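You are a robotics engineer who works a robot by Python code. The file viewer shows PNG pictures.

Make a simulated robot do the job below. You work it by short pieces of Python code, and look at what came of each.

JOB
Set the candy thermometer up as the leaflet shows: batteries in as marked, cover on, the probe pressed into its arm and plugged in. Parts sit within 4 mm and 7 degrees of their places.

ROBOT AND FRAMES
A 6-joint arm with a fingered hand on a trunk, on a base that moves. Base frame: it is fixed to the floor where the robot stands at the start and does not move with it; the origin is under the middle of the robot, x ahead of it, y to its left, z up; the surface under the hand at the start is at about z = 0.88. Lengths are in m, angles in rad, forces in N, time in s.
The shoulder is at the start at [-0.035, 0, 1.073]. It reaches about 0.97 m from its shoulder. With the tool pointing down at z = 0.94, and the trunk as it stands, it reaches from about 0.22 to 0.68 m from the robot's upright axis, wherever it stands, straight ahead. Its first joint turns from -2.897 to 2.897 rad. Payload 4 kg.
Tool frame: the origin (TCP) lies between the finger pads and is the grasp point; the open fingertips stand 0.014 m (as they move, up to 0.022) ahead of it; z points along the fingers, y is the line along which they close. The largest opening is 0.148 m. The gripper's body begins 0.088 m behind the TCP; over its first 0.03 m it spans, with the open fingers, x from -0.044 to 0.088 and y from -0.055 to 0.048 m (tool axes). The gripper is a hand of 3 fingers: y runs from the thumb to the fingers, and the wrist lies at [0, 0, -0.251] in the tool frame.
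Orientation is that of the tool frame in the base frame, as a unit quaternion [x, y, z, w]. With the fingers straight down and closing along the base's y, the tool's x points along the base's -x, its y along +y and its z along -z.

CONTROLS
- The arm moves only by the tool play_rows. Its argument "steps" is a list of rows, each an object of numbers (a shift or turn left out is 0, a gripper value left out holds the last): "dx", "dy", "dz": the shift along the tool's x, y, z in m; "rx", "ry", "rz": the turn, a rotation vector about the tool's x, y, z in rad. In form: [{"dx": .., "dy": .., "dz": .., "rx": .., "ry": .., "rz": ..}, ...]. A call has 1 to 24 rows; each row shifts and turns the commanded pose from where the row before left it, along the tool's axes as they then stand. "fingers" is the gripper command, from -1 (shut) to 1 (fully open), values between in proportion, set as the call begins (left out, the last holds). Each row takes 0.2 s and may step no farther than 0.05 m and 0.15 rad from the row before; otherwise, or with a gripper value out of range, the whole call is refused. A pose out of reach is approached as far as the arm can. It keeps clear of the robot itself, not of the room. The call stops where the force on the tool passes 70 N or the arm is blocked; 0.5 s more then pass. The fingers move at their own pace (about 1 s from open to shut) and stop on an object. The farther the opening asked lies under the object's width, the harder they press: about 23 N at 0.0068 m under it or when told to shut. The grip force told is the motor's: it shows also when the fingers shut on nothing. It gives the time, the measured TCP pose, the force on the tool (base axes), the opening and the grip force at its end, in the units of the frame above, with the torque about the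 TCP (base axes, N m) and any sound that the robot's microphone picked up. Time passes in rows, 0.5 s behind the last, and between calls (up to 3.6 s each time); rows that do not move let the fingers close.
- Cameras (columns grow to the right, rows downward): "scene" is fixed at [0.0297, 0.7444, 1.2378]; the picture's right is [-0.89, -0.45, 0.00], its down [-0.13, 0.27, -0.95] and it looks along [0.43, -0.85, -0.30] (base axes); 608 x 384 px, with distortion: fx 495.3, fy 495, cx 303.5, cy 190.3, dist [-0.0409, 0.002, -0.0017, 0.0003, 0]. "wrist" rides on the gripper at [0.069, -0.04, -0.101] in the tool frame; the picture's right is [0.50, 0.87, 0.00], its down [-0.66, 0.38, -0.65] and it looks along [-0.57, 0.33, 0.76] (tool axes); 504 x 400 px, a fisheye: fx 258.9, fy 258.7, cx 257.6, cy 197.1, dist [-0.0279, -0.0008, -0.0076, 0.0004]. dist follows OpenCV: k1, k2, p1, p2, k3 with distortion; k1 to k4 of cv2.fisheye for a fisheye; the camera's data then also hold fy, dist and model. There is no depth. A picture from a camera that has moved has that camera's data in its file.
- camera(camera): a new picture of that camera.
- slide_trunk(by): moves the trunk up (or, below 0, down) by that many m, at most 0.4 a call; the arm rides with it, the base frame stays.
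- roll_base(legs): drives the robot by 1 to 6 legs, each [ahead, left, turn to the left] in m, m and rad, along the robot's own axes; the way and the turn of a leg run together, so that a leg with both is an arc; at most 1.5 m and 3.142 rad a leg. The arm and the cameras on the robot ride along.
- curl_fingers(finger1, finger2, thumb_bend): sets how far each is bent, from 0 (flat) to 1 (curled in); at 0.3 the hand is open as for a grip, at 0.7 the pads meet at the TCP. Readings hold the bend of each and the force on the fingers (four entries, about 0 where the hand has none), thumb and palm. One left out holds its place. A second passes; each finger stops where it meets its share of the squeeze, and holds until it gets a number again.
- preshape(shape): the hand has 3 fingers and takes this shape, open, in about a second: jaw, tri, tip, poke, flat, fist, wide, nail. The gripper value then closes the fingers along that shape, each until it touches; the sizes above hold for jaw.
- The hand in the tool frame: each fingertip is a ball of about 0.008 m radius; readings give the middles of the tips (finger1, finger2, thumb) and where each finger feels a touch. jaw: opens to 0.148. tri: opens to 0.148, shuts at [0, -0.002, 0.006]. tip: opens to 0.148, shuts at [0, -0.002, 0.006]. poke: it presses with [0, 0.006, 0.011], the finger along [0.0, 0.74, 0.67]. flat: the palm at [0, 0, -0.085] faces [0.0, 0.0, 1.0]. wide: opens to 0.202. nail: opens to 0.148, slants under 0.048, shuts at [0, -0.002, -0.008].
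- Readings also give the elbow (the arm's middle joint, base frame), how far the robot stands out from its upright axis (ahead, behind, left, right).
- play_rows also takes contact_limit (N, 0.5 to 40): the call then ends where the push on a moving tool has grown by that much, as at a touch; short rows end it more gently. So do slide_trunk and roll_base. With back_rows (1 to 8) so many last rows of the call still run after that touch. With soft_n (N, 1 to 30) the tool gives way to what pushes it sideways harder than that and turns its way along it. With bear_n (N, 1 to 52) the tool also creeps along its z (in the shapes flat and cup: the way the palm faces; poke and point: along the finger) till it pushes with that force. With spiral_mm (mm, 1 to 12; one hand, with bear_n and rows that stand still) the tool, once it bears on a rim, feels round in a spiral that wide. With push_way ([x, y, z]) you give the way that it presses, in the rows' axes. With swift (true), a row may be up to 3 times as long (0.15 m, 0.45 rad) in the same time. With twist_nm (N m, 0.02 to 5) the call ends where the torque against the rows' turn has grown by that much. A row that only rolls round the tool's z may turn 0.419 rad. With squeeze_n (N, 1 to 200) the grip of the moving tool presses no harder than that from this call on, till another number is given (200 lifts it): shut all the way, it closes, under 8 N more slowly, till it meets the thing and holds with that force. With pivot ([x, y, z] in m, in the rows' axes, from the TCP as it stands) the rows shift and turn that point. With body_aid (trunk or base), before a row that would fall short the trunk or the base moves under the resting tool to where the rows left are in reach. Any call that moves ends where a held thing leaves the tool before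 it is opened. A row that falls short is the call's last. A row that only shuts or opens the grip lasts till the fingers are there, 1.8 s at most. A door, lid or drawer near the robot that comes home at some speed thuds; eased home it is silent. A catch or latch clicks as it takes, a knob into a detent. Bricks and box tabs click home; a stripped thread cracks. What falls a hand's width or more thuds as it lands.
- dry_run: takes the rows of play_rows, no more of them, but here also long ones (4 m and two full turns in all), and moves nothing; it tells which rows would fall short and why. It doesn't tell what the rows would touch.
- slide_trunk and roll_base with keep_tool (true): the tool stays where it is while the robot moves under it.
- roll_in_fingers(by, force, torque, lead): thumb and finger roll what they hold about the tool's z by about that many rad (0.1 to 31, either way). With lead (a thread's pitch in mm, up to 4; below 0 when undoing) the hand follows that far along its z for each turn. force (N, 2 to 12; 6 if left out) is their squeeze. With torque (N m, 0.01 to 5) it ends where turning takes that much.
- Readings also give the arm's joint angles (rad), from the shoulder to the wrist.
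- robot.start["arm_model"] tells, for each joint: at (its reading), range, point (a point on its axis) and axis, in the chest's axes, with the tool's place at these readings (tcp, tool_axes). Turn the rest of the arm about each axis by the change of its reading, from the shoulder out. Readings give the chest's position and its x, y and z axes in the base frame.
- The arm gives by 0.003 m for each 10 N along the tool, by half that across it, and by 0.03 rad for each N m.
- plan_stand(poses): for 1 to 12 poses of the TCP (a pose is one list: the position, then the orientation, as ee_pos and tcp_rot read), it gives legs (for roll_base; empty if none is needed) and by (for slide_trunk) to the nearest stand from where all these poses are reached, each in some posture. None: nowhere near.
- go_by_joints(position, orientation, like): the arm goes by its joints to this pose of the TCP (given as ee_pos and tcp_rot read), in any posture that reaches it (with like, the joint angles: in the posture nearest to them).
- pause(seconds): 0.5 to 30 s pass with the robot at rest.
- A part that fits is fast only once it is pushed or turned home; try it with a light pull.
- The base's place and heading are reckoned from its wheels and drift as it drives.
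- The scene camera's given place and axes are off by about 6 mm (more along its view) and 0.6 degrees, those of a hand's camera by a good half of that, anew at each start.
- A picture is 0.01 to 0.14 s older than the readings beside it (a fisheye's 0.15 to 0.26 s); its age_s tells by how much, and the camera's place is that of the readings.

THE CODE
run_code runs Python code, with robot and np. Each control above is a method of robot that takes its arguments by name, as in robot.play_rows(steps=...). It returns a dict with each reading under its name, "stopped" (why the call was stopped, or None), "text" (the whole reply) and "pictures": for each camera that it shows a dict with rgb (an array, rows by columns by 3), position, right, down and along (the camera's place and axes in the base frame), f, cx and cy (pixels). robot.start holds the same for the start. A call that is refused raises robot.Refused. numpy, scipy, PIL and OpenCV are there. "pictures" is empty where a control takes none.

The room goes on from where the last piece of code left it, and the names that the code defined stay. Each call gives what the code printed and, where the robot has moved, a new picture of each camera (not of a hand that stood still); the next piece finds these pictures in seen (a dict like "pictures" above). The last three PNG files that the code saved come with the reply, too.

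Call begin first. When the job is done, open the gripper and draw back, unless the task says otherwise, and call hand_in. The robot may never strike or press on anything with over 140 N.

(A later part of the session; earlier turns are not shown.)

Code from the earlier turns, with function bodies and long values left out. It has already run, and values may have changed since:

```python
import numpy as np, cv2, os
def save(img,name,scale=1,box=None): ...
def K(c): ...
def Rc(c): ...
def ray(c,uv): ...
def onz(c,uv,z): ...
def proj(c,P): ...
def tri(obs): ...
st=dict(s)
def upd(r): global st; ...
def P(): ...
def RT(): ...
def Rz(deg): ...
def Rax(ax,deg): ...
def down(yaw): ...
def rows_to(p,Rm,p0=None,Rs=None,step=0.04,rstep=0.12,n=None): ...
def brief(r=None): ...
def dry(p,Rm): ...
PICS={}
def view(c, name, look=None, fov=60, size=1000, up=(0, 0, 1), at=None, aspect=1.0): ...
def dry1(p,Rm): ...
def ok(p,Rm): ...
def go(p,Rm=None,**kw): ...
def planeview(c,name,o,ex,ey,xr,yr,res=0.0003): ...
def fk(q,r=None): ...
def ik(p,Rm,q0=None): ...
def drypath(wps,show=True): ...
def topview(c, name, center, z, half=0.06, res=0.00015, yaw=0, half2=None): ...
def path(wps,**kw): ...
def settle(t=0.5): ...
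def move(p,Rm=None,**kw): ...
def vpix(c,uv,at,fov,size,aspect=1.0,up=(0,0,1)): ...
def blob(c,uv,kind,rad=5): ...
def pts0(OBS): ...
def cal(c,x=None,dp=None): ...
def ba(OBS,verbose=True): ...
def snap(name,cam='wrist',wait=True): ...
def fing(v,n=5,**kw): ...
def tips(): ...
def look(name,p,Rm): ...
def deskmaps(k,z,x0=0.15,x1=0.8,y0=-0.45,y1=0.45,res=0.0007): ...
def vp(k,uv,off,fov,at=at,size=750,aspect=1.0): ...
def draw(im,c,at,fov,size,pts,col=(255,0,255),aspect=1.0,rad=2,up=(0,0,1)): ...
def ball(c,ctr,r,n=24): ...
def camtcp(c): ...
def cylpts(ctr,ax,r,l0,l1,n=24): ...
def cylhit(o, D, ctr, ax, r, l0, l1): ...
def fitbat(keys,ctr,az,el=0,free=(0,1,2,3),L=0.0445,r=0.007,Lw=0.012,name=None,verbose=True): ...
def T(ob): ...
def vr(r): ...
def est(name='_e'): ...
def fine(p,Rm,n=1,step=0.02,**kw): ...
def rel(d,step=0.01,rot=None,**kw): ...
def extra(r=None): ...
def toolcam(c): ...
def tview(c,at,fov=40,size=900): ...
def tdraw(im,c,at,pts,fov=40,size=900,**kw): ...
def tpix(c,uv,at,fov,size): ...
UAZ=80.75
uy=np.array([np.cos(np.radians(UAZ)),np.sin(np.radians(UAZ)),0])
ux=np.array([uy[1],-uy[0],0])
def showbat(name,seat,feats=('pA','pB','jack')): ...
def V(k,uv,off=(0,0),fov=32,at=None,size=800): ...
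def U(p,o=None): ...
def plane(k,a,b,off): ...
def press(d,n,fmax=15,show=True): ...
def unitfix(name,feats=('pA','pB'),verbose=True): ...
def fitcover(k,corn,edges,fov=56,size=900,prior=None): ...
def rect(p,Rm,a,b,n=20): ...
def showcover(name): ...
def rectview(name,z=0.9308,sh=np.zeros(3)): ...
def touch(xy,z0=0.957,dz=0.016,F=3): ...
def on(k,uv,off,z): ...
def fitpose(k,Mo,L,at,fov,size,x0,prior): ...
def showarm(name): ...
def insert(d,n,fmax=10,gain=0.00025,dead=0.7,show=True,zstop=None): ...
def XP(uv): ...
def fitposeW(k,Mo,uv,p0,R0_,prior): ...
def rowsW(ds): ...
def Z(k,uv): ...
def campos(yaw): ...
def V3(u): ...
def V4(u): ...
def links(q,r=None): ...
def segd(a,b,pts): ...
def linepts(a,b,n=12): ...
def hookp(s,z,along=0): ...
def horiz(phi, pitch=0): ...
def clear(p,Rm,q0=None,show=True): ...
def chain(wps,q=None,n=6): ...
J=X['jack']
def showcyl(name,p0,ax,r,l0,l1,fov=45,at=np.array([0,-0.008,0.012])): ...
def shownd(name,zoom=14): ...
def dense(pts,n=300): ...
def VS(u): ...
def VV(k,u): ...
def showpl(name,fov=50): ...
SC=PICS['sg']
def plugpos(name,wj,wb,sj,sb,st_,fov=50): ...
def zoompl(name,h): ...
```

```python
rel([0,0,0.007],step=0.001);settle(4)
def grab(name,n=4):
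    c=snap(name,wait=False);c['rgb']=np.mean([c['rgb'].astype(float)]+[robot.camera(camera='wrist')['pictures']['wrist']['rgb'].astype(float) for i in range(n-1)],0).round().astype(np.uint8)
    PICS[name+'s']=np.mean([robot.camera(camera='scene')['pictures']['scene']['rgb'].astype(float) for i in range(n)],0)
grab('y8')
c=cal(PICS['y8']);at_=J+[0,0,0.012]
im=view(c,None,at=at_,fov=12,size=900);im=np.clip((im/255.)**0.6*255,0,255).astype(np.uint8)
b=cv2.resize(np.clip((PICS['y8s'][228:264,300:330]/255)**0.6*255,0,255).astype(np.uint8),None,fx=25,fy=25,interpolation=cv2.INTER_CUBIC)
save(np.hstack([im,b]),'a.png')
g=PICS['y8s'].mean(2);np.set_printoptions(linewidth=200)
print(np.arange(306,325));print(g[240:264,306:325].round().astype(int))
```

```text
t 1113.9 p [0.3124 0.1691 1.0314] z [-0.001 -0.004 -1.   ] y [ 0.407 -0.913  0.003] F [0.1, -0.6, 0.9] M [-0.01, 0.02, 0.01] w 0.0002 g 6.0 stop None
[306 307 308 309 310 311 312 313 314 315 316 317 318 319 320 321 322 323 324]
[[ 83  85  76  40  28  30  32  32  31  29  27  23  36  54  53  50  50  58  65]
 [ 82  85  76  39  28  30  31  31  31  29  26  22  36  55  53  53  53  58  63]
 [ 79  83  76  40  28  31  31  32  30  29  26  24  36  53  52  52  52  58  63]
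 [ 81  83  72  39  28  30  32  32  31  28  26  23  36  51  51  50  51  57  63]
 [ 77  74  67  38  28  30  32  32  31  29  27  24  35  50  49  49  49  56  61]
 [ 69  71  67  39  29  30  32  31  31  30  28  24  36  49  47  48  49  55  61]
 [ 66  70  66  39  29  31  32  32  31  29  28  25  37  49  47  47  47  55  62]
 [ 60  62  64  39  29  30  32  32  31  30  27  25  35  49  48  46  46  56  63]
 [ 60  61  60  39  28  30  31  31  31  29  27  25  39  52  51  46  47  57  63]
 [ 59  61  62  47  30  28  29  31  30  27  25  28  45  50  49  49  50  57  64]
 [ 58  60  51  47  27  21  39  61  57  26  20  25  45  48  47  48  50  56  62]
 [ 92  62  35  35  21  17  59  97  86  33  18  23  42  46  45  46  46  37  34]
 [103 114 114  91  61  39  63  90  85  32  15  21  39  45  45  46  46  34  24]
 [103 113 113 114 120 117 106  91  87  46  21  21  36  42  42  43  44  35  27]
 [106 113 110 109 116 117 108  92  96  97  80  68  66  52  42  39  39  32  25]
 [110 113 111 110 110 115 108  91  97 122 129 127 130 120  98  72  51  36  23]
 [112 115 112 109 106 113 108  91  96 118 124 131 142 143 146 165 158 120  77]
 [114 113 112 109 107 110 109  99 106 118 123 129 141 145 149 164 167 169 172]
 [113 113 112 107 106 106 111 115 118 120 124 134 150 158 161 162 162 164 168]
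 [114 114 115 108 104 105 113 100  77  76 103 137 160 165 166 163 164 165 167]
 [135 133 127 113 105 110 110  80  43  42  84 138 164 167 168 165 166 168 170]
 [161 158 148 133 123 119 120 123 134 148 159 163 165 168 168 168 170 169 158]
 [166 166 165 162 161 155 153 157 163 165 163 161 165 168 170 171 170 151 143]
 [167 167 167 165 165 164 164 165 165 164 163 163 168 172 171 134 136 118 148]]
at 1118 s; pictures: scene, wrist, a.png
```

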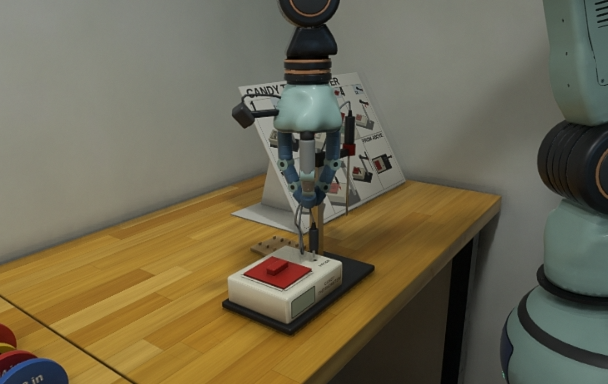

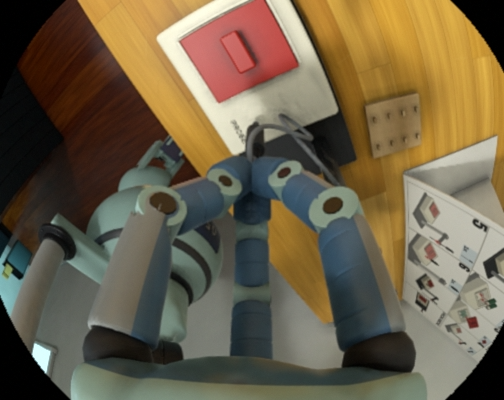

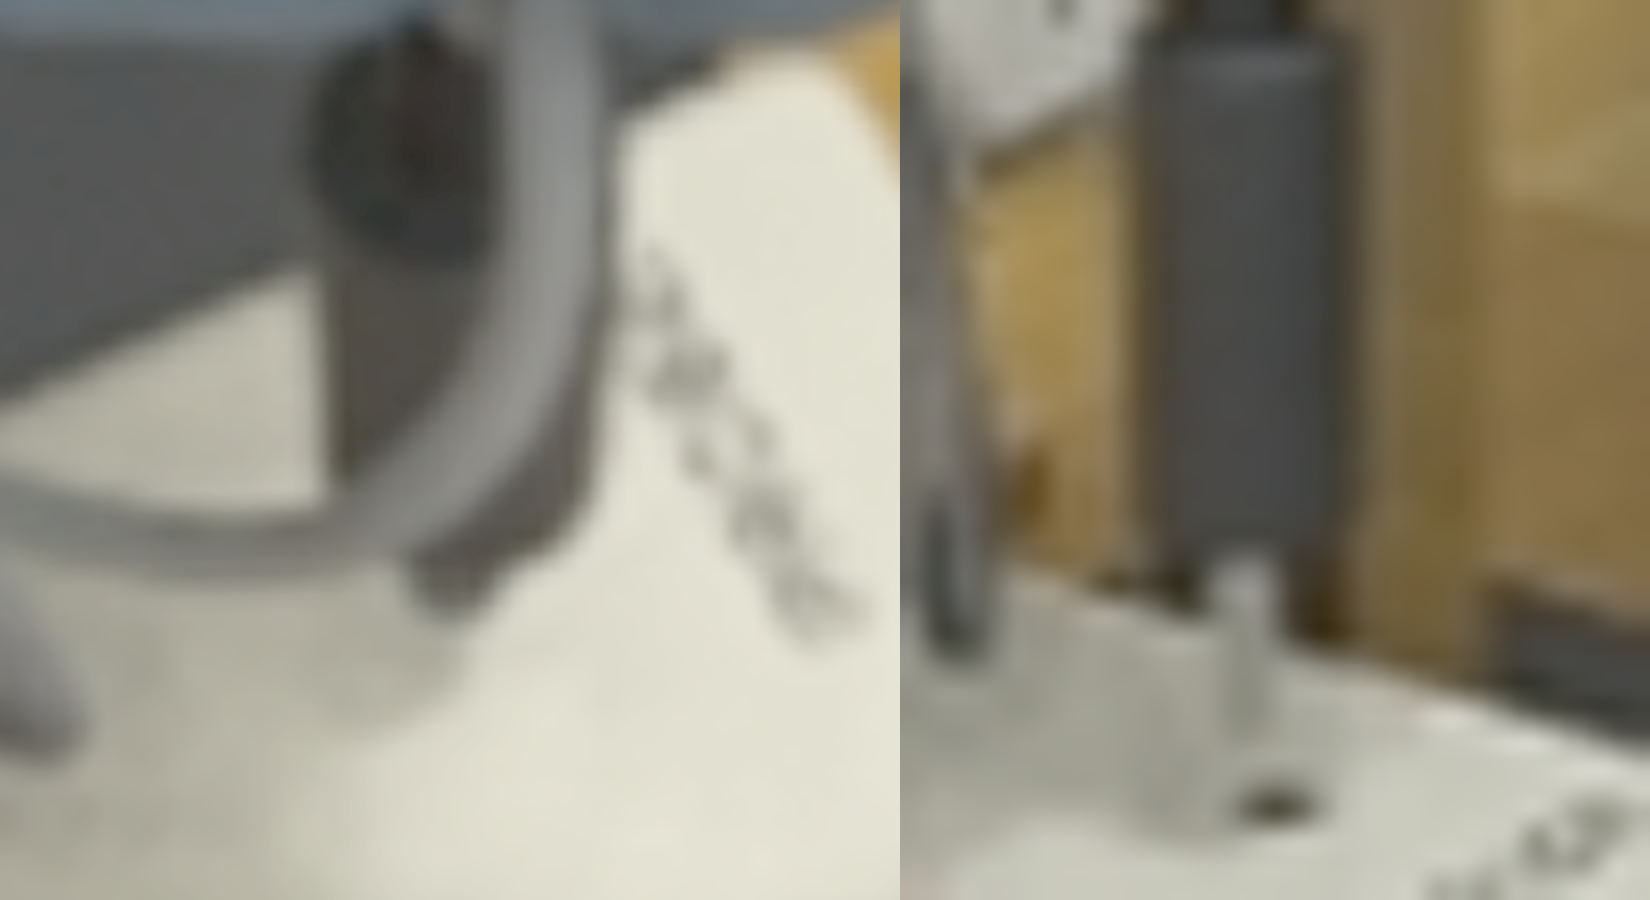

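```python
from scipy import ndimage
g=np.mean([PICS['sg2']['rgb'].astype(float).mean(2),PICS['y2s'].astype(float).mean(2)],0)[256:265,310:320]
w=np.clip(np.median(g)-g-8,0,None);JU=310+(w.sum(0)@np.arange(10))/w.sum();JV=256+(w.sum(1)@np.arange(9))/w.sum();print('jack px',JU,JV)
def scene_meas(im):
    g=im.mean(2);rows=range(238,248);L=[];Rr=[]
    for v in rows:
        p=g[v];m=308+np.argmin(ndimage.uniform_filter1d(p,7)[308:322]);dk=np.median(p[m-2:m+3])
        bl=p[m-7];br=p[m+7]
        L.append(m-2.5-np.clip((bl-p[m-6:m-2])/(bl-dk),0,1).sum());Rr.append(m+2.5+np.clip((br-p[m+3:m+7])/(br-dk),0,1).sum())
    u=(np.median(L)+np.median(Rr))/2
    prof=ndimage.map_coordinates(g,[np.arange(244,266),np.full(22,u)],order=1)
    k=np.argmax(prof>58);vb=244+k-1+(58-prof[k-1])/(prof[k]-prof[k-1])
    return (u-JU)*1.445,np.median(Rr)-np.median(L),vb
# reference top view with the jack at its centre
def tv(c): return topview(c,None,J,0.9308,half=0.045,res=0.0003,yaw=UAZ-90).astype(np.float32).mean(2)
cr=cal(PICS['y3']);ref=tv(cr);jr=onz(cr,vpix(cr,(499,457),J+[0.01,0,0.015],35,900),0.9308)
sub=ref[135:165,135:165];w=np.clip(np.median(sub)-sub-40,0,None);jp=np.array([135+(w.sum(0)@np.arange(30))/w.sum(),135+(w.sum(1)@np.arange(30))/w.sum()]);print(jp,jr-J)
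def hp(a): return ndimage.gaussian_filter(a,1.5)-ndimage.gaussian_filter(a,10)
def jackpos(c):
    a=hp(tv(c));t=hp(ref)[195:275,100:235];m=cv2.matchTemplate(a,t,cv2.TM_CCOEFF_NORMED)
    m_=m[180:211,85:116];j,i=np.unravel_index(np.argmax(m_),m_.shape);j+=180;i+=85
    dx=i-100+0.5*(m[j,i-1]-m[j,i+1])/(m[j,i-1]-2*m[j,i]+m[j,i+1]);dy=j-195+0.5*(m[j-1,i]-m[j+1,i])/(m[j-1,i]-2*m[j,i]+m[j+1,i])
    q=jp+[dx,dy];return J+(q[0]-150)*0.0003*(-uy)+(150-q[1])*0.0003*ux,m[j,i]
def wrist_meas(name,h,show=True):
    c=cal(PICS[name]);j,sc_=jackpos(c);at_=j+[0,0,h+0.0135]
    im=view(c,None,at=at_,fov=12,size=900);g=im.astype(float).mean(2);s=np.linalg.norm(at_-c['position'])*np.tan(np.radians(6))/450*1000
    def edge(v,x0,x1):
        p=g[v-8:v+8].mean(0)[x0:x1];d=np.abs(np.gradient(ndimage.gaussian_filter1d(p,6)));return x0+np.argmax(d)
    l=edge(400,240,400);r_=edge(440,520,660)
    if show:
        im=np.clip((im/255.)**0.6*255,0,255).astype(np.uint8);draw(im,c,at_,12,900,cylpts(j,[0,0,1],0.0065,h+0.0135,h+0.0435));draw(im,c,at_,12,900,cylpts(j,[0,0,1],0.0023,0,0,8),col=(0,255,255))
        cv2.circle(im,(int(l),400),4,(255,255,0),-1);cv2.circle(im,(int(r_),440),4,(255,255,0),-1);save(im,'a.png')
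    z=at_-c['position'];x=np.cross(z,[0,0,1]);x/=np.linalg.norm(x)
    return ((l+r_)/2-450)*s,(r_-l)*s,x[:2],round(float(sc_),2)
xs=np.cross(J-SC['position'],[0,0,1]);xs=(xs/np.linalg.norm(xs))[:2]
def offs(name,h):
    a,wd,vb=scene_meas(PICS[name+'s']);b,wd2,xw,q=wrist_meas(name,h)
    o=np.linalg.solve(np.array([xs,xw]),[a,b]);print(name,'scene %.2f (w %.1f) bottom row %.2f | wrist %.2f (w %.1f, q %.2f) -> offset mm'%(a,wd,vb,b,wd2,q),o.round(2));return o,vb
offs('y8',0.005)
for k in ('y4','y5','y7'): print(k,scene_meas(PICS[k+'s'].astype(float)),wrist_meas(k,0.005 if k=='y4' else 0,False))
save(np.clip(ref,0,255).astype(np.uint8)[...,None].repeat(3,2),'b.png',3)
```

```text
jack px 314.6685393258427 259.68469101123594
[152.2868 148.001 ] [ 0.0006 -0.0005  0.    ]
y8 scene -1.88 (w 9.8) bottom row 249.95 | wrist 0.85 (w 13.6, q 0.94) -> offset mm [0.86 2.57]
y4 (np.float64(-1.0137690896438343), np.float64(9.710597475943871), np.float64(250.16133934762976)) (np.float64(0.23723466970902807), np.float64(14.044292446774463), array([-0.7959,  0.6054]), 0.82)
y5 (np.float64(1.2607605070391643), np.float64(10.589143293946563), np.float64(254.27218383120336)) (np.float64(0.4421878142536884), np.float64(13.358726599032481), array([-0.8014,  0.5981]), 0.72)
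y7 (np.float64(-0.9657616924791785), np.float64(9.731758589511742), np.float64(254.24986159025985)) (np.float64(0.1885056061903791), np.float64(13.572403645707295), array([-0.7962,  0.6051]), 0.74)
at 1118 s; pictures: a.png, b.png
```

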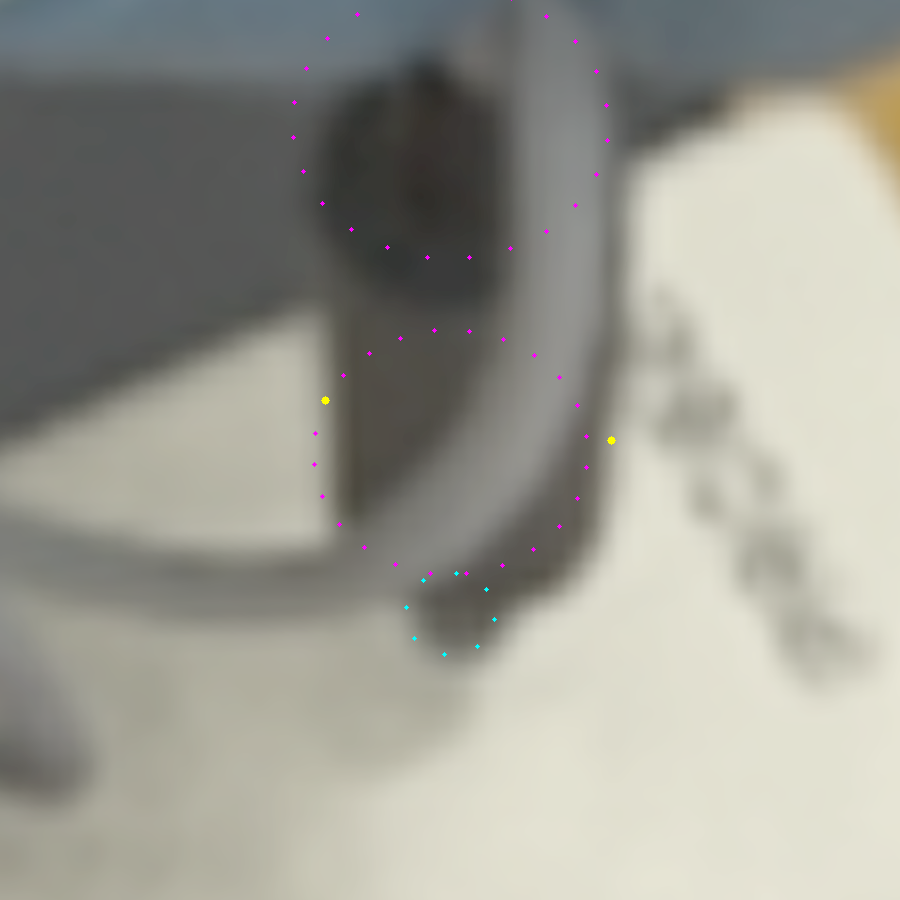

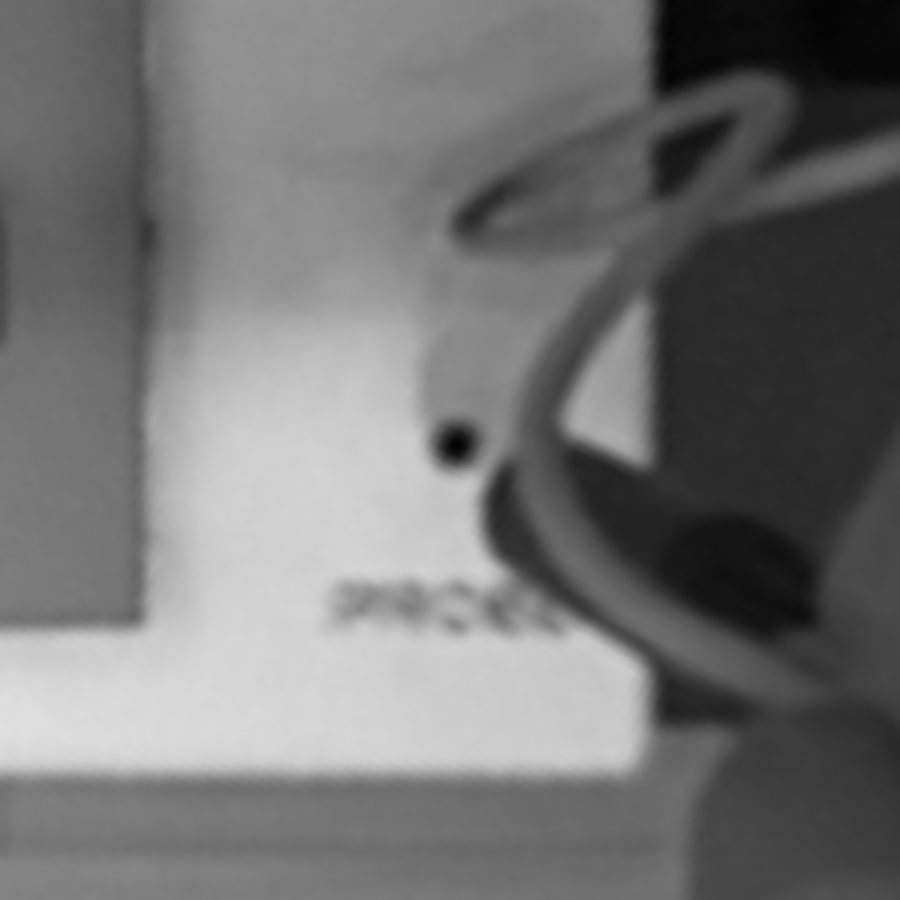

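```python
def jackpos(c):
    a=hp(tv(c));t=hp(ref)[190:275,30:165];m=cv2.matchTemplate(a,t,cv2.TM_CCOEFF_NORMED)
    m_=m[175:206,15:46];j,i=np.unravel_index(np.argmax(m_),m_.shape);j+=175;i+=15
    dx=i-30+0.5*(m[j,i-1]-m[j,i+1])/(m[j,i-1]-2*m[j,i]+m[j,i+1]);dy=j-190+0.5*(m[j-1,i]-m[j+1,i])/(m[j-1,i]-2*m[j,i]+m[j+1,i])
    q=jp+[dx,dy];return J+(q[0]-150)*0.0003*(-uy)+(150-q[1])*0.0003*ux,m[j,i]
o,vb=offs('y8',0.004)
def nudge(d,wait=1.5):
    v=RT().T@(np.array(d,float)/1000);r=upd(robot.play_rows(steps=[dict(dx=float(v[0]/2),dy=float(v[1]/2),dz=float(v[2]/2))]*2))
    h=[l for l in r['text'].split('\n') if 'heard' in l];settle(wait)
    if h: print(h)
def meas(name='yy'):
    grab(name,3);vb=scene_meas(PICS[name+'s'])[2];return offs(name,(254.25-vb)*0.0016-0.002)
nudge([-0.7*o[0],-0.7*o[1],-1.5]);o,vb=meas()
for i in range(3):
    nudge([-0.6*o[0],-0.6*o[1],-0.8]);o,vb=meas()
```

```text
y8 scene -1.88 (w 9.8) bottom row 249.95 | wrist 0.67 (w 13.5, q 0.99) -> offset mm [0.95 2.38]
yy scene 0.63 (w 10.6) bottom row 250.03 | wrist 0.24 (w 13.3, q 0.98) -> offset mm [-0.54 -0.33]
yy scene 0.66 (w 10.6) bottom row 250.62 | wrist 0.28 (w 13.3, q 0.98) -> offset mm [-0.58 -0.3 ]
yy scene -0.98 (w 9.8) bottom row 250.57 | wrist -0.31 (w 13.5, q 0.98) -> offset mm [0.82 0.56]
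yy scene 0.59 (w 10.5) bottom row 251.35 | wrist -1.05 (w 13.3, q 0.98) -> offset mm [ 0.1  -1.57]
at 1127 s; pictures: scene, wrist, a.png
```

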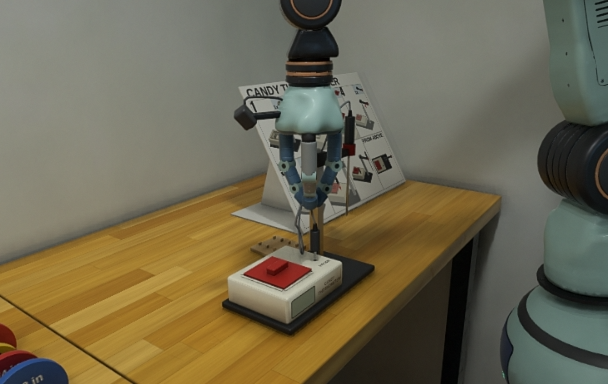

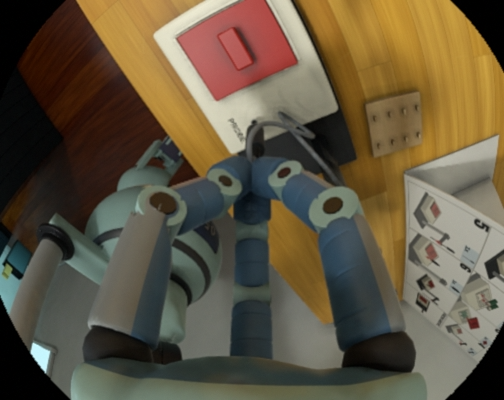

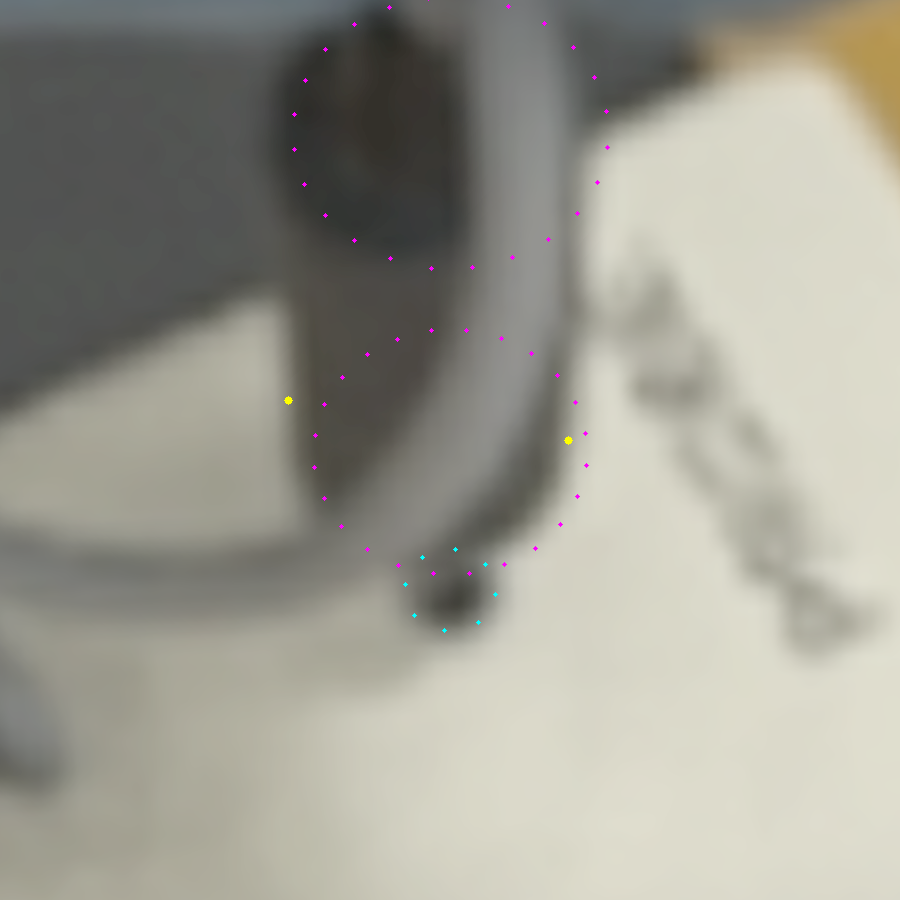

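```python
for i in range(10):
    nudge([-0.3*o[0],-0.3*o[1],-0.7]);o,vb=meas();print('    z',fk(st['joint angles'])[0].round(4))
    if vb>255.2: break
zoompl('y9',0)
```

```text
yy scene 0.65 (w 10.5) bottom row 252.55 | wrist 0.12 (w 13.2, q 0.97) -> offset mm [-0.5  -0.46]
    z [0.3118 0.168  1.0284]
yy scene 0.68 (w 10.5) bottom row 252.56 | wrist 0.09 (w 13.2, q 0.97) -> offset mm [-0.51 -0.51]
    z [0.3118 0.168  1.0284]
yy scene -0.96 (w 9.7) bottom row 252.47 | wrist -0.36 (w 13.4, q 0.98) -> offset mm [0.83 0.5 ]
    z [0.3123 0.1682 1.0285]
yy scene 0.64 (w 10.5) bottom row 252.74 | wrist -0.78 (w 13.2, q 0.97) -> offset mm [-0.07 -1.35]
    z [0.3119 0.1668 1.0277]
yy scene 0.65 (w 10.5) bottom row 253.72 | wrist -0.02 (w 13.2, q 0.98) -> offset mm [-0.43 -0.6 ]
    z [0.3115 0.1672 1.0263]
yy scene 0.62 (w 10.5) bottom row 253.73 | wrist 0.00 (w 13.3, q 0.98) -> offset mm [-0.42 -0.56]
    z [0.3115 0.1672 1.0263]
yy scene 0.61 (w 10.5) bottom row 254.44 | wrist -0.05 (w 13.3, q 0.98) -> offset mm [-0.39 -0.59]
    z [0.3116 0.1672 1.025 ]
yy scene 1.58 (w 10.8) bottom row 254.14 | wrist 0.30 (w 13.4, q 0.97) -> offset mm [-1.22 -1.13]
    z [0.3111 0.1689 1.024 ]
yy scene 0.74 (w 10.3) bottom row 254.39 | wrist -0.21 (w 13.5, q 0.97) -> offset mm [-0.4  -0.88]
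    z [0.3127 0.1698 1.0236]
yy scene 0.73 (w 10.4) bottom row 254.34 | wrist -0.19 (w 13.5, q 0.97) -> offset mm [-0.4  -0.84]
    z [0.3127 0.1698 1.0236]
tcp [0.3144 0.1694 1.0235]
at 1148 s; pictures: scene, wrist, a.png
```

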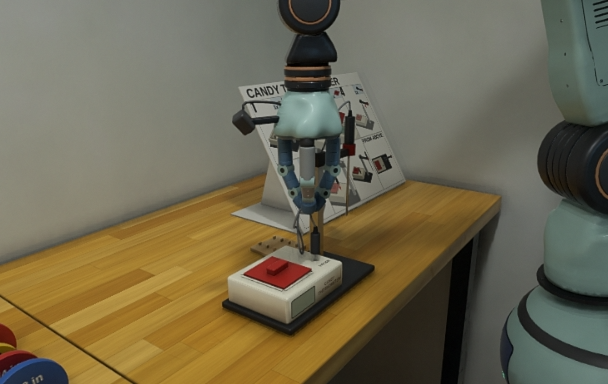

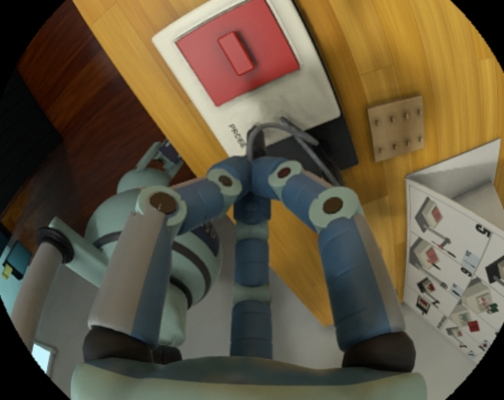

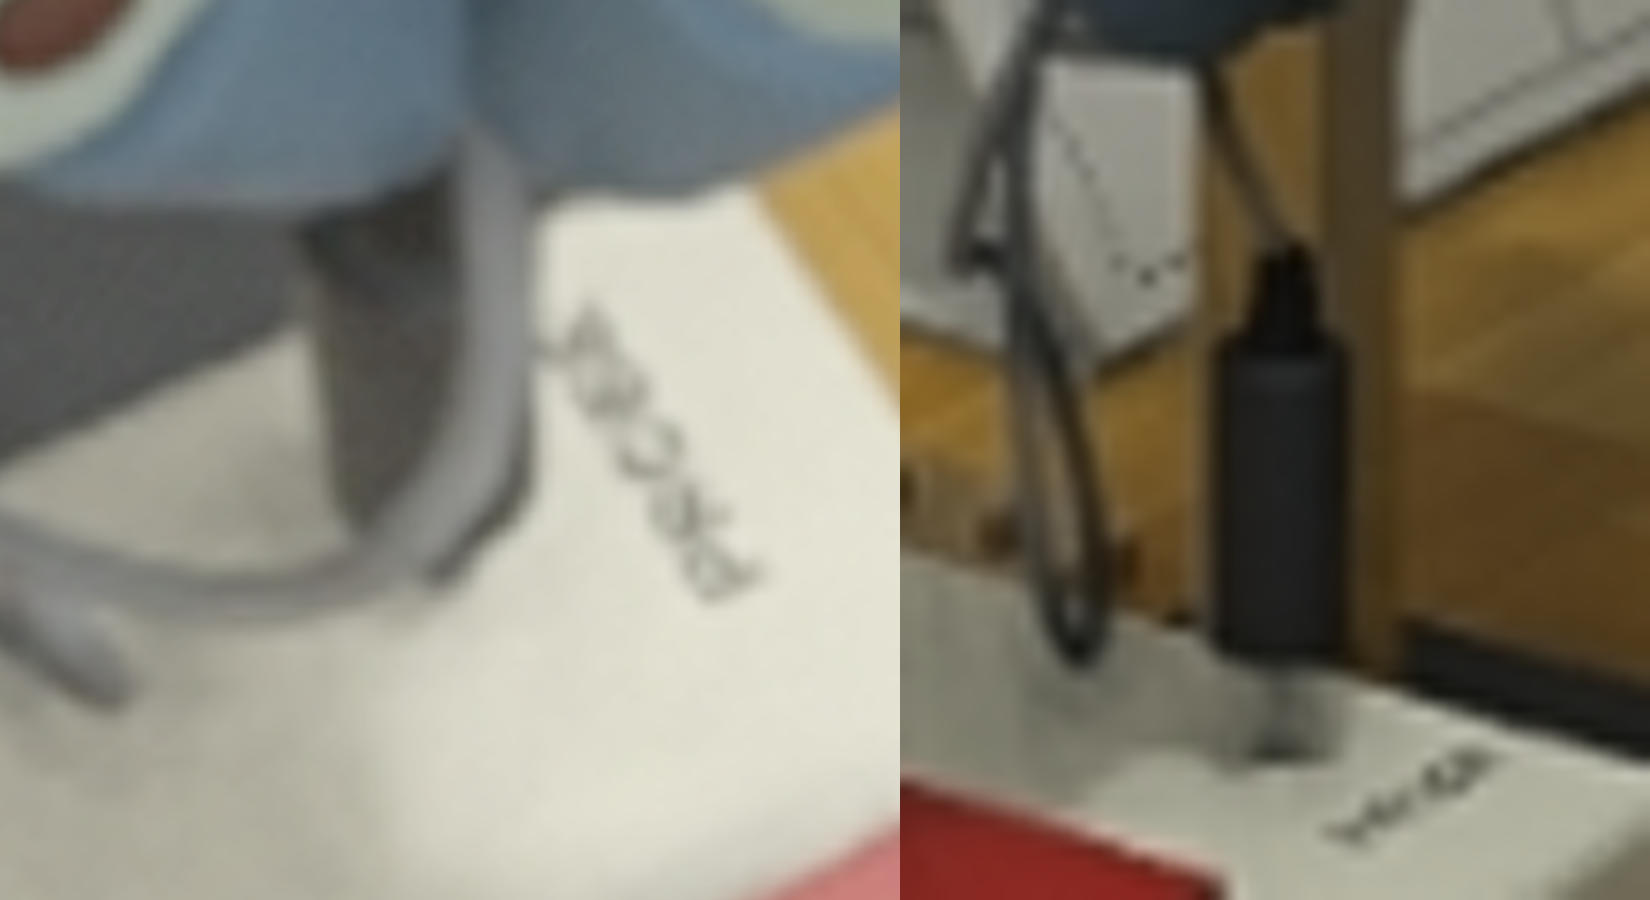

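```python
nudge([0.5,1.0,-0.5]);o,vb=meas()
prev=np.zeros(2)
for k in range(13):
    a=k*np.pi/3;rad=2.0 if k<6 else 3.0
    cur_=rad*np.array([np.cos(a),np.sin(a)]) if k<12 else np.zeros(2)
    nudge([*(cur_-prev),0],wait=0.7);prev=cur_;o,vb=meas()
    if vb>255.5: break
zoompl('y10',0)
```

```text
yy scene 0.71 (w 10.3) bottom row 254.31 | wrist -0.31 (w 13.9, q 0.97) -> offset mm [-0.33 -0.95]
yy scene -0.76 (w 9.8) bottom row 254.18 | wrist -1.28 (w 14.1, q 0.96) -> offset mm [ 1.14 -0.62]
yy scene -0.89 (w 9.8) bottom row 254.50 | wrist -0.24 (w 13.6, q 0.97) -> offset mm [0.71 0.56]
yy scene 0.93 (w 10.3) bottom row 254.38 | wrist 0.28 (w 14.0, q 0.97) -> offset mm [-0.76 -0.57]
yy scene 2.89 (w 10.3) bottom row 254.07 | wrist 0.51 (w 14.0, q 0.97) -> offset mm [-2.17 -2.17]
yy scene 2.79 (w 10.4) bottom row 254.03 | wrist -0.26 (w 13.7, q 0.97) -> offset mm [-1.77 -2.77]
yy scene 1.24 (w 10.6) bottom row 253.69 | wrist -1.09 (w 13.8, q 0.96) -> offset mm [-0.33 -2.18]
yy scene -1.24 (w 9.8) bottom row 254.24 | wrist -1.77 (w 14.3, q 0.96) -> offset mm [ 1.71 -0.7 ]
yy scene -1.19 (w 9.8) bottom row 254.55 | wrist -0.69 (w 14.4, q 0.97) -> offset mm [1.14 0.37]
yy scene 0.69 (w 10.3) bottom row 254.71 | wrist 1.17 (w 14.6, q 0.97) -> offset mm [-1.03  0.57]
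yy scene 2.58 (w 10.3) bottom row 254.20 | wrist 0.82 (w 13.5, q 0.97) -> offset mm [-2.12 -1.57]
yy scene 2.91 (w 10.4) bottom row 254.06 | wrist -0.16 (w 13.5, q 0.96) -> offset mm [-1.9  -2.76]
yy scene 1.49 (w 10.8) bottom row 253.57 | wrist -1.32 (w 13.8, q 0.97) -> offset mm [-0.4  -2.63]
yy scene 1.14 (w 10.6) bottom row 253.98 | wrist -0.54 (w 13.7, q 0.97) -> offset mm [-0.51 -1.57]
tcp [0.3136 0.1702 1.0217]
at 1168 s; pictures: scene, wrist, a.png
```

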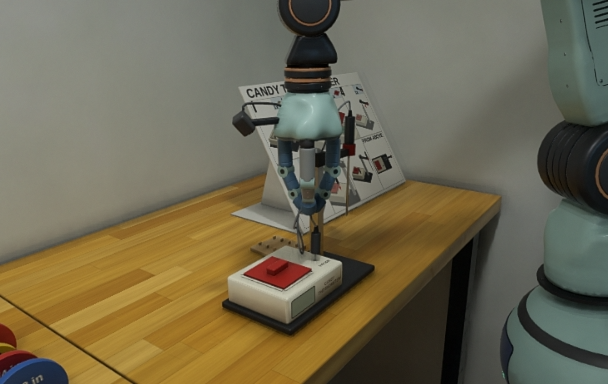

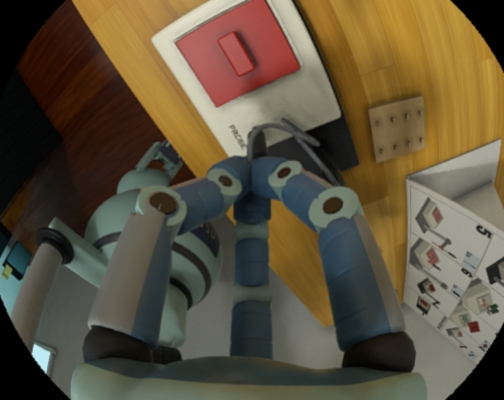

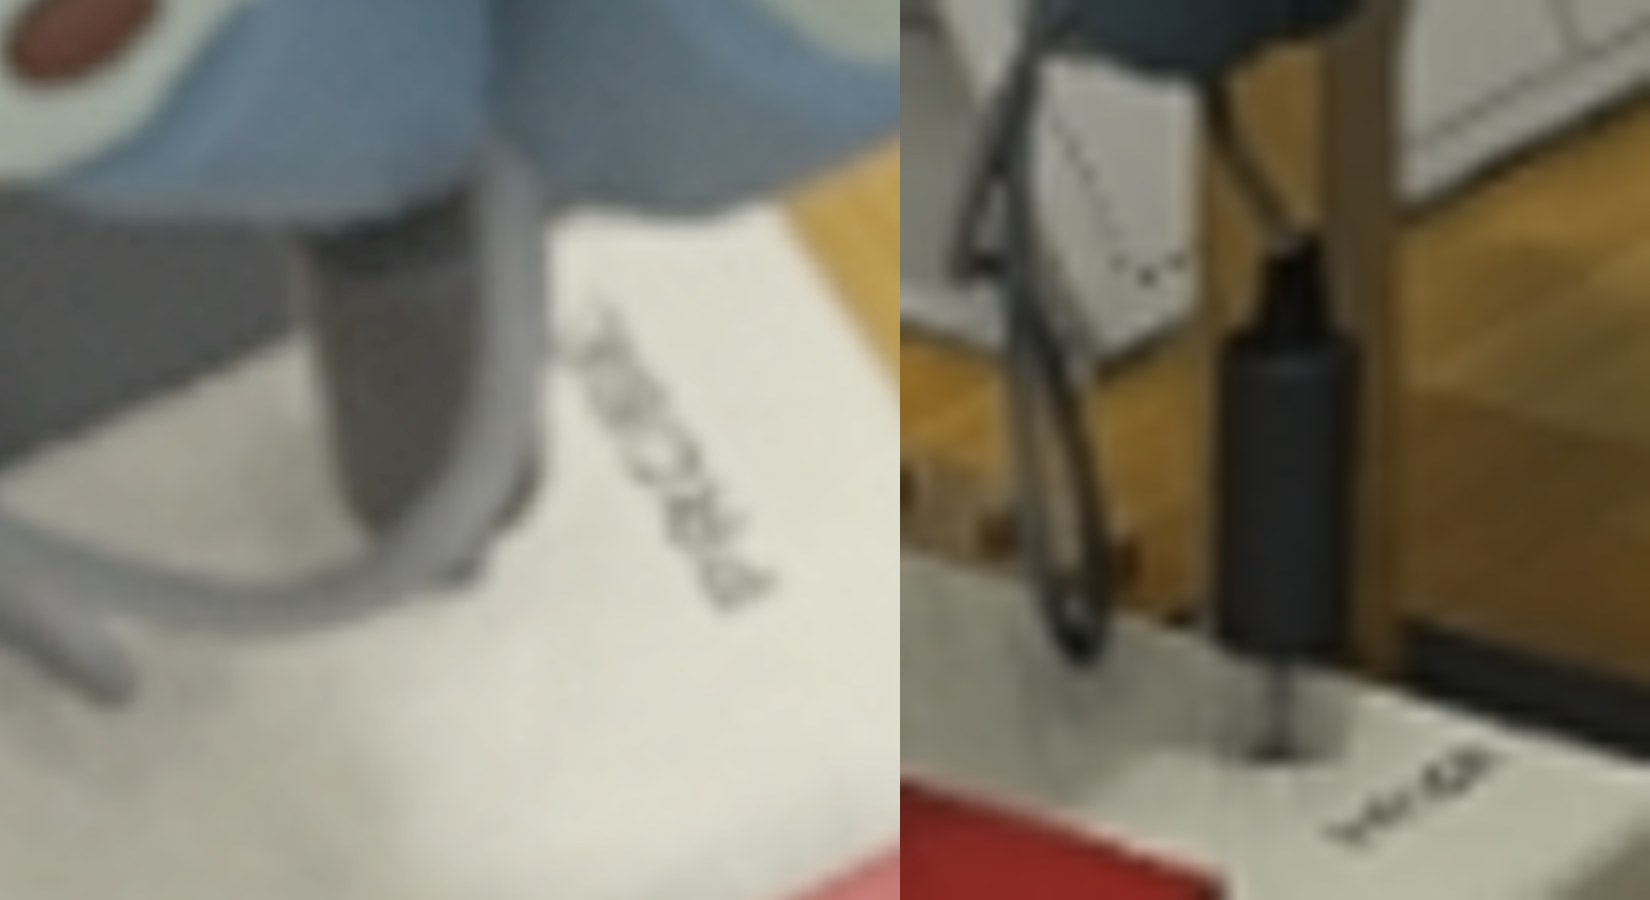

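```python
nudge([0,0,4]);nudge([0,0,5]);o,vb=meas()
nudge([*(-6*xs),0]);nudge([0,0,-3])
def smeas():
    im=np.mean([robot.camera(camera='scene')['pictures']['scene']['rgb'].astype(float) for i in range(3)],0);g=im.mean(2)
    p=g[238:248].mean(0);m=304+np.argmin(ndimage.uniform_filter1d(p,8)[304:324])
    prof=g[246:264,m-3:m+3].mean(1);return m,prof.round().astype(int),im
for i in range(7):
    m,prof,im=smeas();print(fk(st['joint angles'])[0][2].round(4),m,prof)
    nudge([0,0,-1])
m,prof,im=smeas();print(fk(st['joint angles'])[0][2].round(4),m,prof)
a=cv2.resize(im[210:270,290:340].astype(np.uint8),None,fx=15,fy=15,interpolation=cv2.INTER_CUBIC);b=cv2.resize(PICS['y9s'][210:270,290:340],None,fx=15,fy=15,interpolation=cv2.INTER_CUBIC)
save(np.hstack([a,b]),'a.png')
```

```text
yy scene -2.87 (w 9.6) bottom row 251.24 | wrist 0.69 (w 13.7, q 0.98) -> offset mm [1.61 3.29]
1.0291 309 [ 29  29  29  29  29  25  46 104 101 102 104 102 101 105 108 113 148 159]
1.0283 309 [ 29  29  29  29  28  27  24  51 100 100 100 102 100  96 102 116 142 154]
1.0264 310 [ 29  29  29  29  29  28  25  47  95  99  99 100  99  94  97 127 152 157]
1.0264 310 [ 29  29  29  29  29  28  25  47  95  99  99 100  99  95  97 127 152 157]
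1.0242 311 [ 29  30  29  30  30  29  27  55 103 100 101 101 100  93  92 138 156 158]
1.0233 312 [ 30  30  30  30  30  28  28  58  98  96  97  98 100  86  82 146 158 159]
1.0222 310 [ 33  34  33  33  34  30  36  97  96  95  96  97  95  92 103 140 156 158]
1.0216 310 [ 33  34  34  34  34  31  44  94  95  94  96  97  96  93 105 144 157 159]
at 1193 s; pictures: scene, wrist, a.png
```

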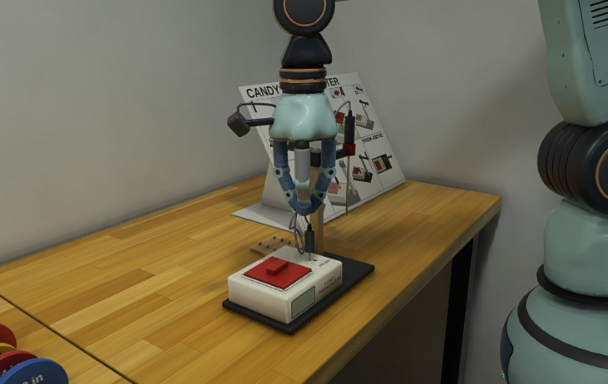

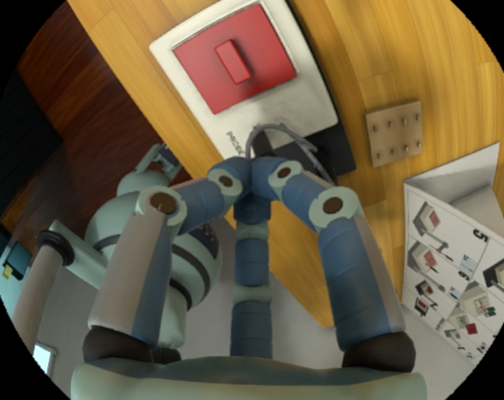

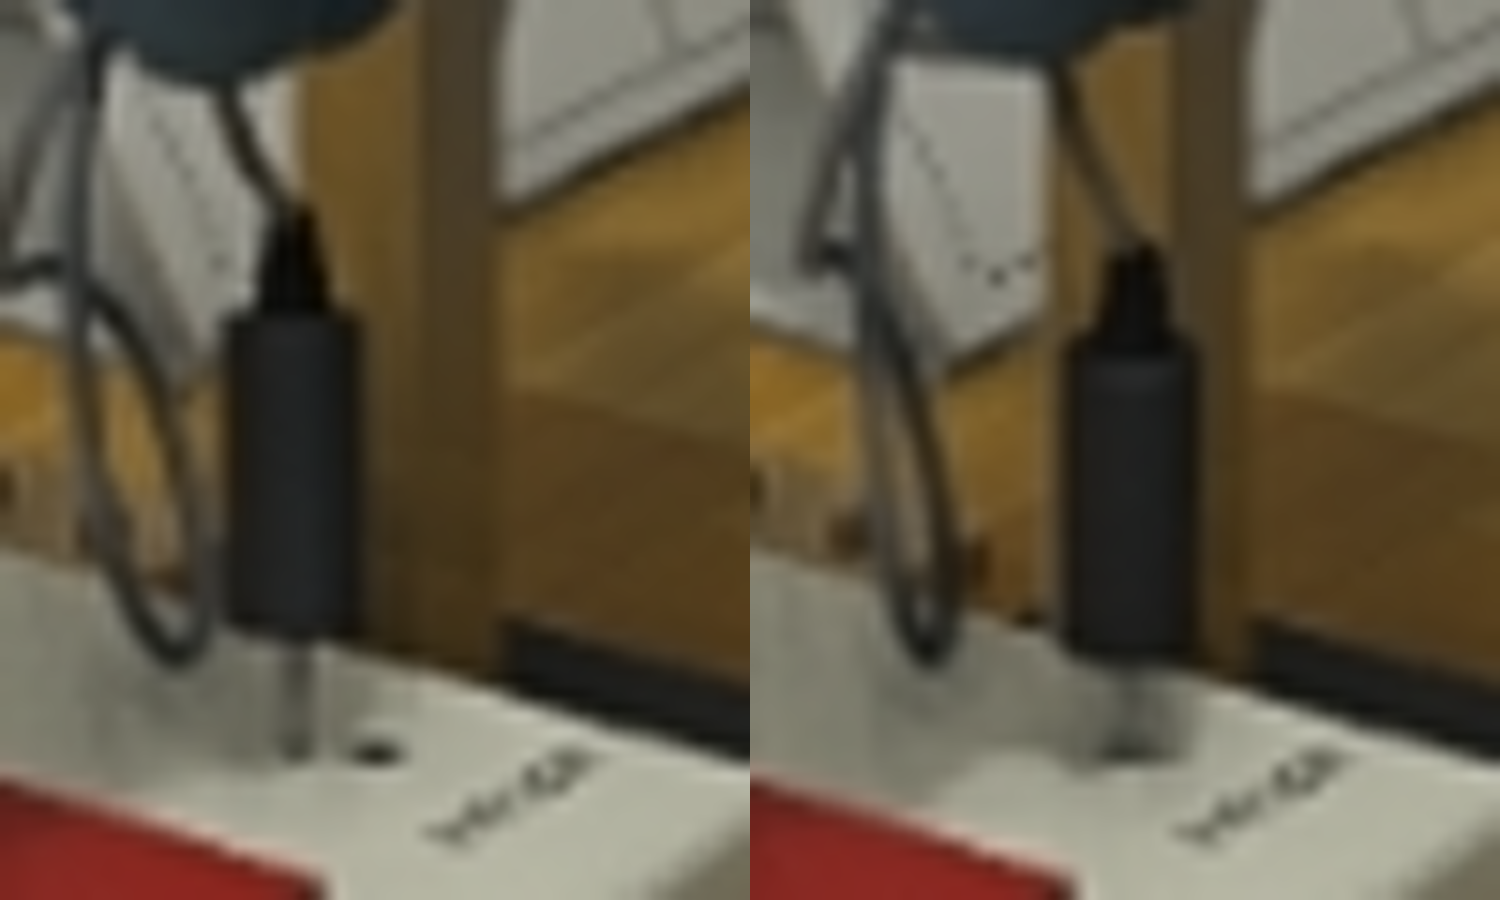

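```python
rel([0,0,0.025],step=0.003)
W=[([0.36,0.175,1.05],down(-156)),([0.43,0.18,1.05],down(-130)),([0.50,0.185,1.02],down(-70)),([0.535,0.185,0.99],down(-20))]
chain(W);path(W,step=0.006,rstep=0.06);settle(4)
def show2(name,at_,fs=14,fw=55,atw=np.array([0,-0.003,0.03])):
    c=snap(name);a=tview(c,atw,fw,900)
    s_=snap(name+'s','scene',wait=False);b=view(s_,None,at=at_,fov=fs,size=900);save(np.hstack([a,b]),'a.png')
show2('x1',[0.51,0.18,0.93])
```

```text
t 1194.6 p [0.3189 0.1717 1.0459] z [-0.001 -0.004 -1.   ] y [ 0.407 -0.913  0.003] F [-0.1, 0.0, 0.1] M [-0.02, -0.02, -0.04] w 0.0002 g 6.3 stop None
[0.36  0.175 1.05 ] q [-0.46  0.04 -0.    1.87 -0.09  1.07  1.65] err 0.0 elbow [0.08 0.02 1.43] {'stand': [0.322, 0.312, 0.235, 0.115], 'leaf': [0.49, 0.483, 0.338, 0.279]}
[0.43 0.18 1.05] q [-0.4   0.2  -0.    1.64 -0.07  1.14  1.13] err 0.0 elbow [0.13 0.05 1.41] {'stand': [0.292, 0.281, 0.243, 0.148], 'leaf': [0.49, 0.435, 0.305, 0.251]}
[0.5   0.185 1.02 ] q [-0.36  0.4  -0.    1.4  -0.06  1.18  0.03] err 0.0 elbow [0.19 0.06 1.37] {'stand': [0.246, 0.24, 0.23, 0.192], 'leaf': [0.448, 0.373, 0.271, 0.231]}
[0.535 0.185 0.99 ] q [-0.33  0.52 -0.    1.29 -0.06  1.17 -0.87] err 0.0 elbow [0.22 0.07 1.34] {'stand': [0.216, 0.213, 0.214, 0.218], 'leaf': [0.41, 0.335, 0.252, 0.226]}
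t 1208.9 p [0.5347 0.1849 0.9912] z [-0.002  0.002 -1.   ] y [0.343 0.939 0.002] F [-0.8, 0.3, 0.5] M [-0.02, -0.02, 0.05] w 0.0002 g 6.0 stop None
at 1213 s; pictures: scene, wrist, a.png
```

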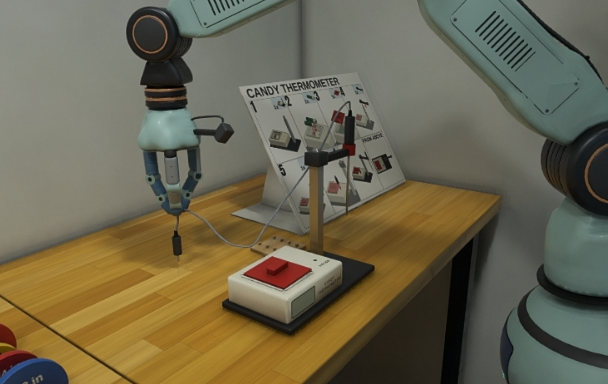

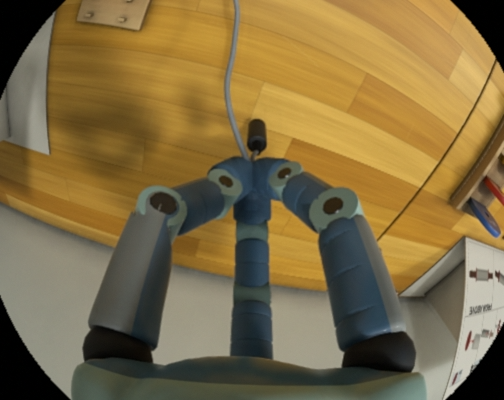

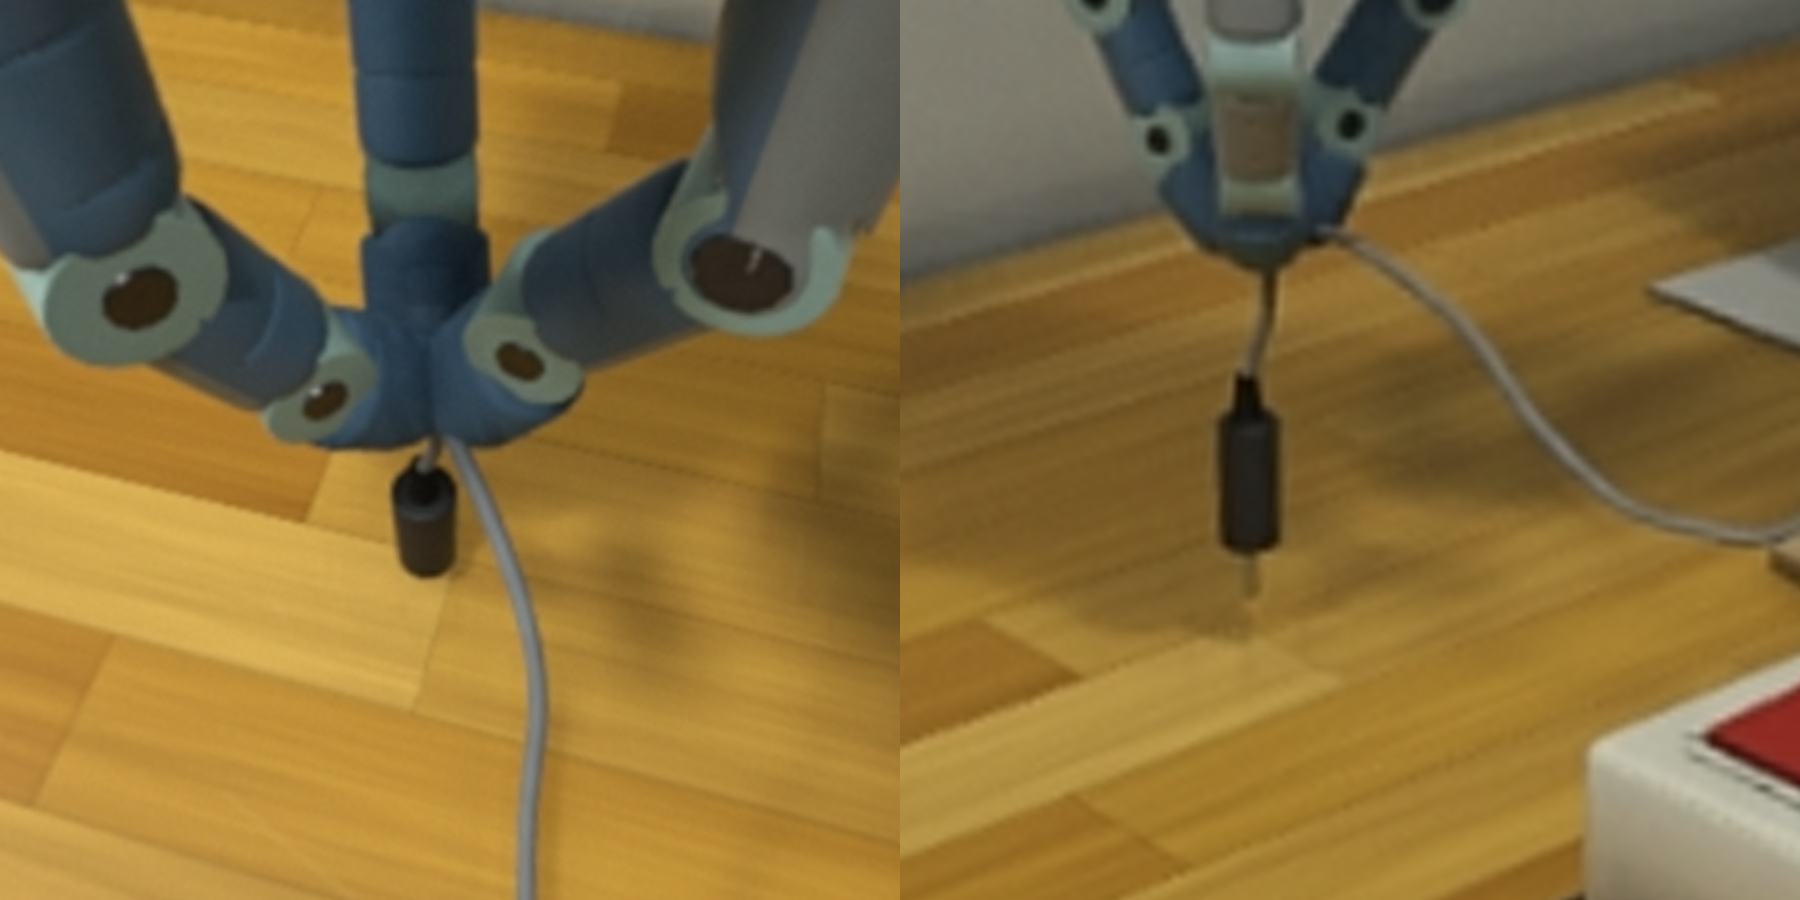

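```python
p0=P().copy();p0[2]=0.9735;dl=np.array([np.cos(np.radians(190)),np.sin(np.radians(190)),0]);Lp=0.050
move(p0,down(-20),step=0.003)
for a in (15,30,45,60,72):
    s,c_=np.sin(np.radians(a)),np.cos(np.radians(a));move(p0+dl*Lp*s+[0,0,Lp*(c_-1)-0.0005],down(-20),step=0.003,quiet=True)
brief();show2('x2',[0.50,0.18,0.91],12)
```

```text
t 1215.0 p [0.5357 0.1855 0.9733] z [-0.001 -0.006 -1.   ] y [ 0.337  0.941 -0.006] F [0.1, 0.6, 0.4] M [-0.02, -0.01, 0.01] w 0.0002 g 5.8 stop None
t 1224.6 p [0.4866 0.1768 0.9388] z [ 0.     0.002 -1.   ] y [0.348 0.937 0.002] F [-0.2, -0.3, 0.4] M [-0.01, -0.01, -0.05] w 0.0002 g 6.0 stop None
at 1225 s; pictures: scene, wrist, a.png
```

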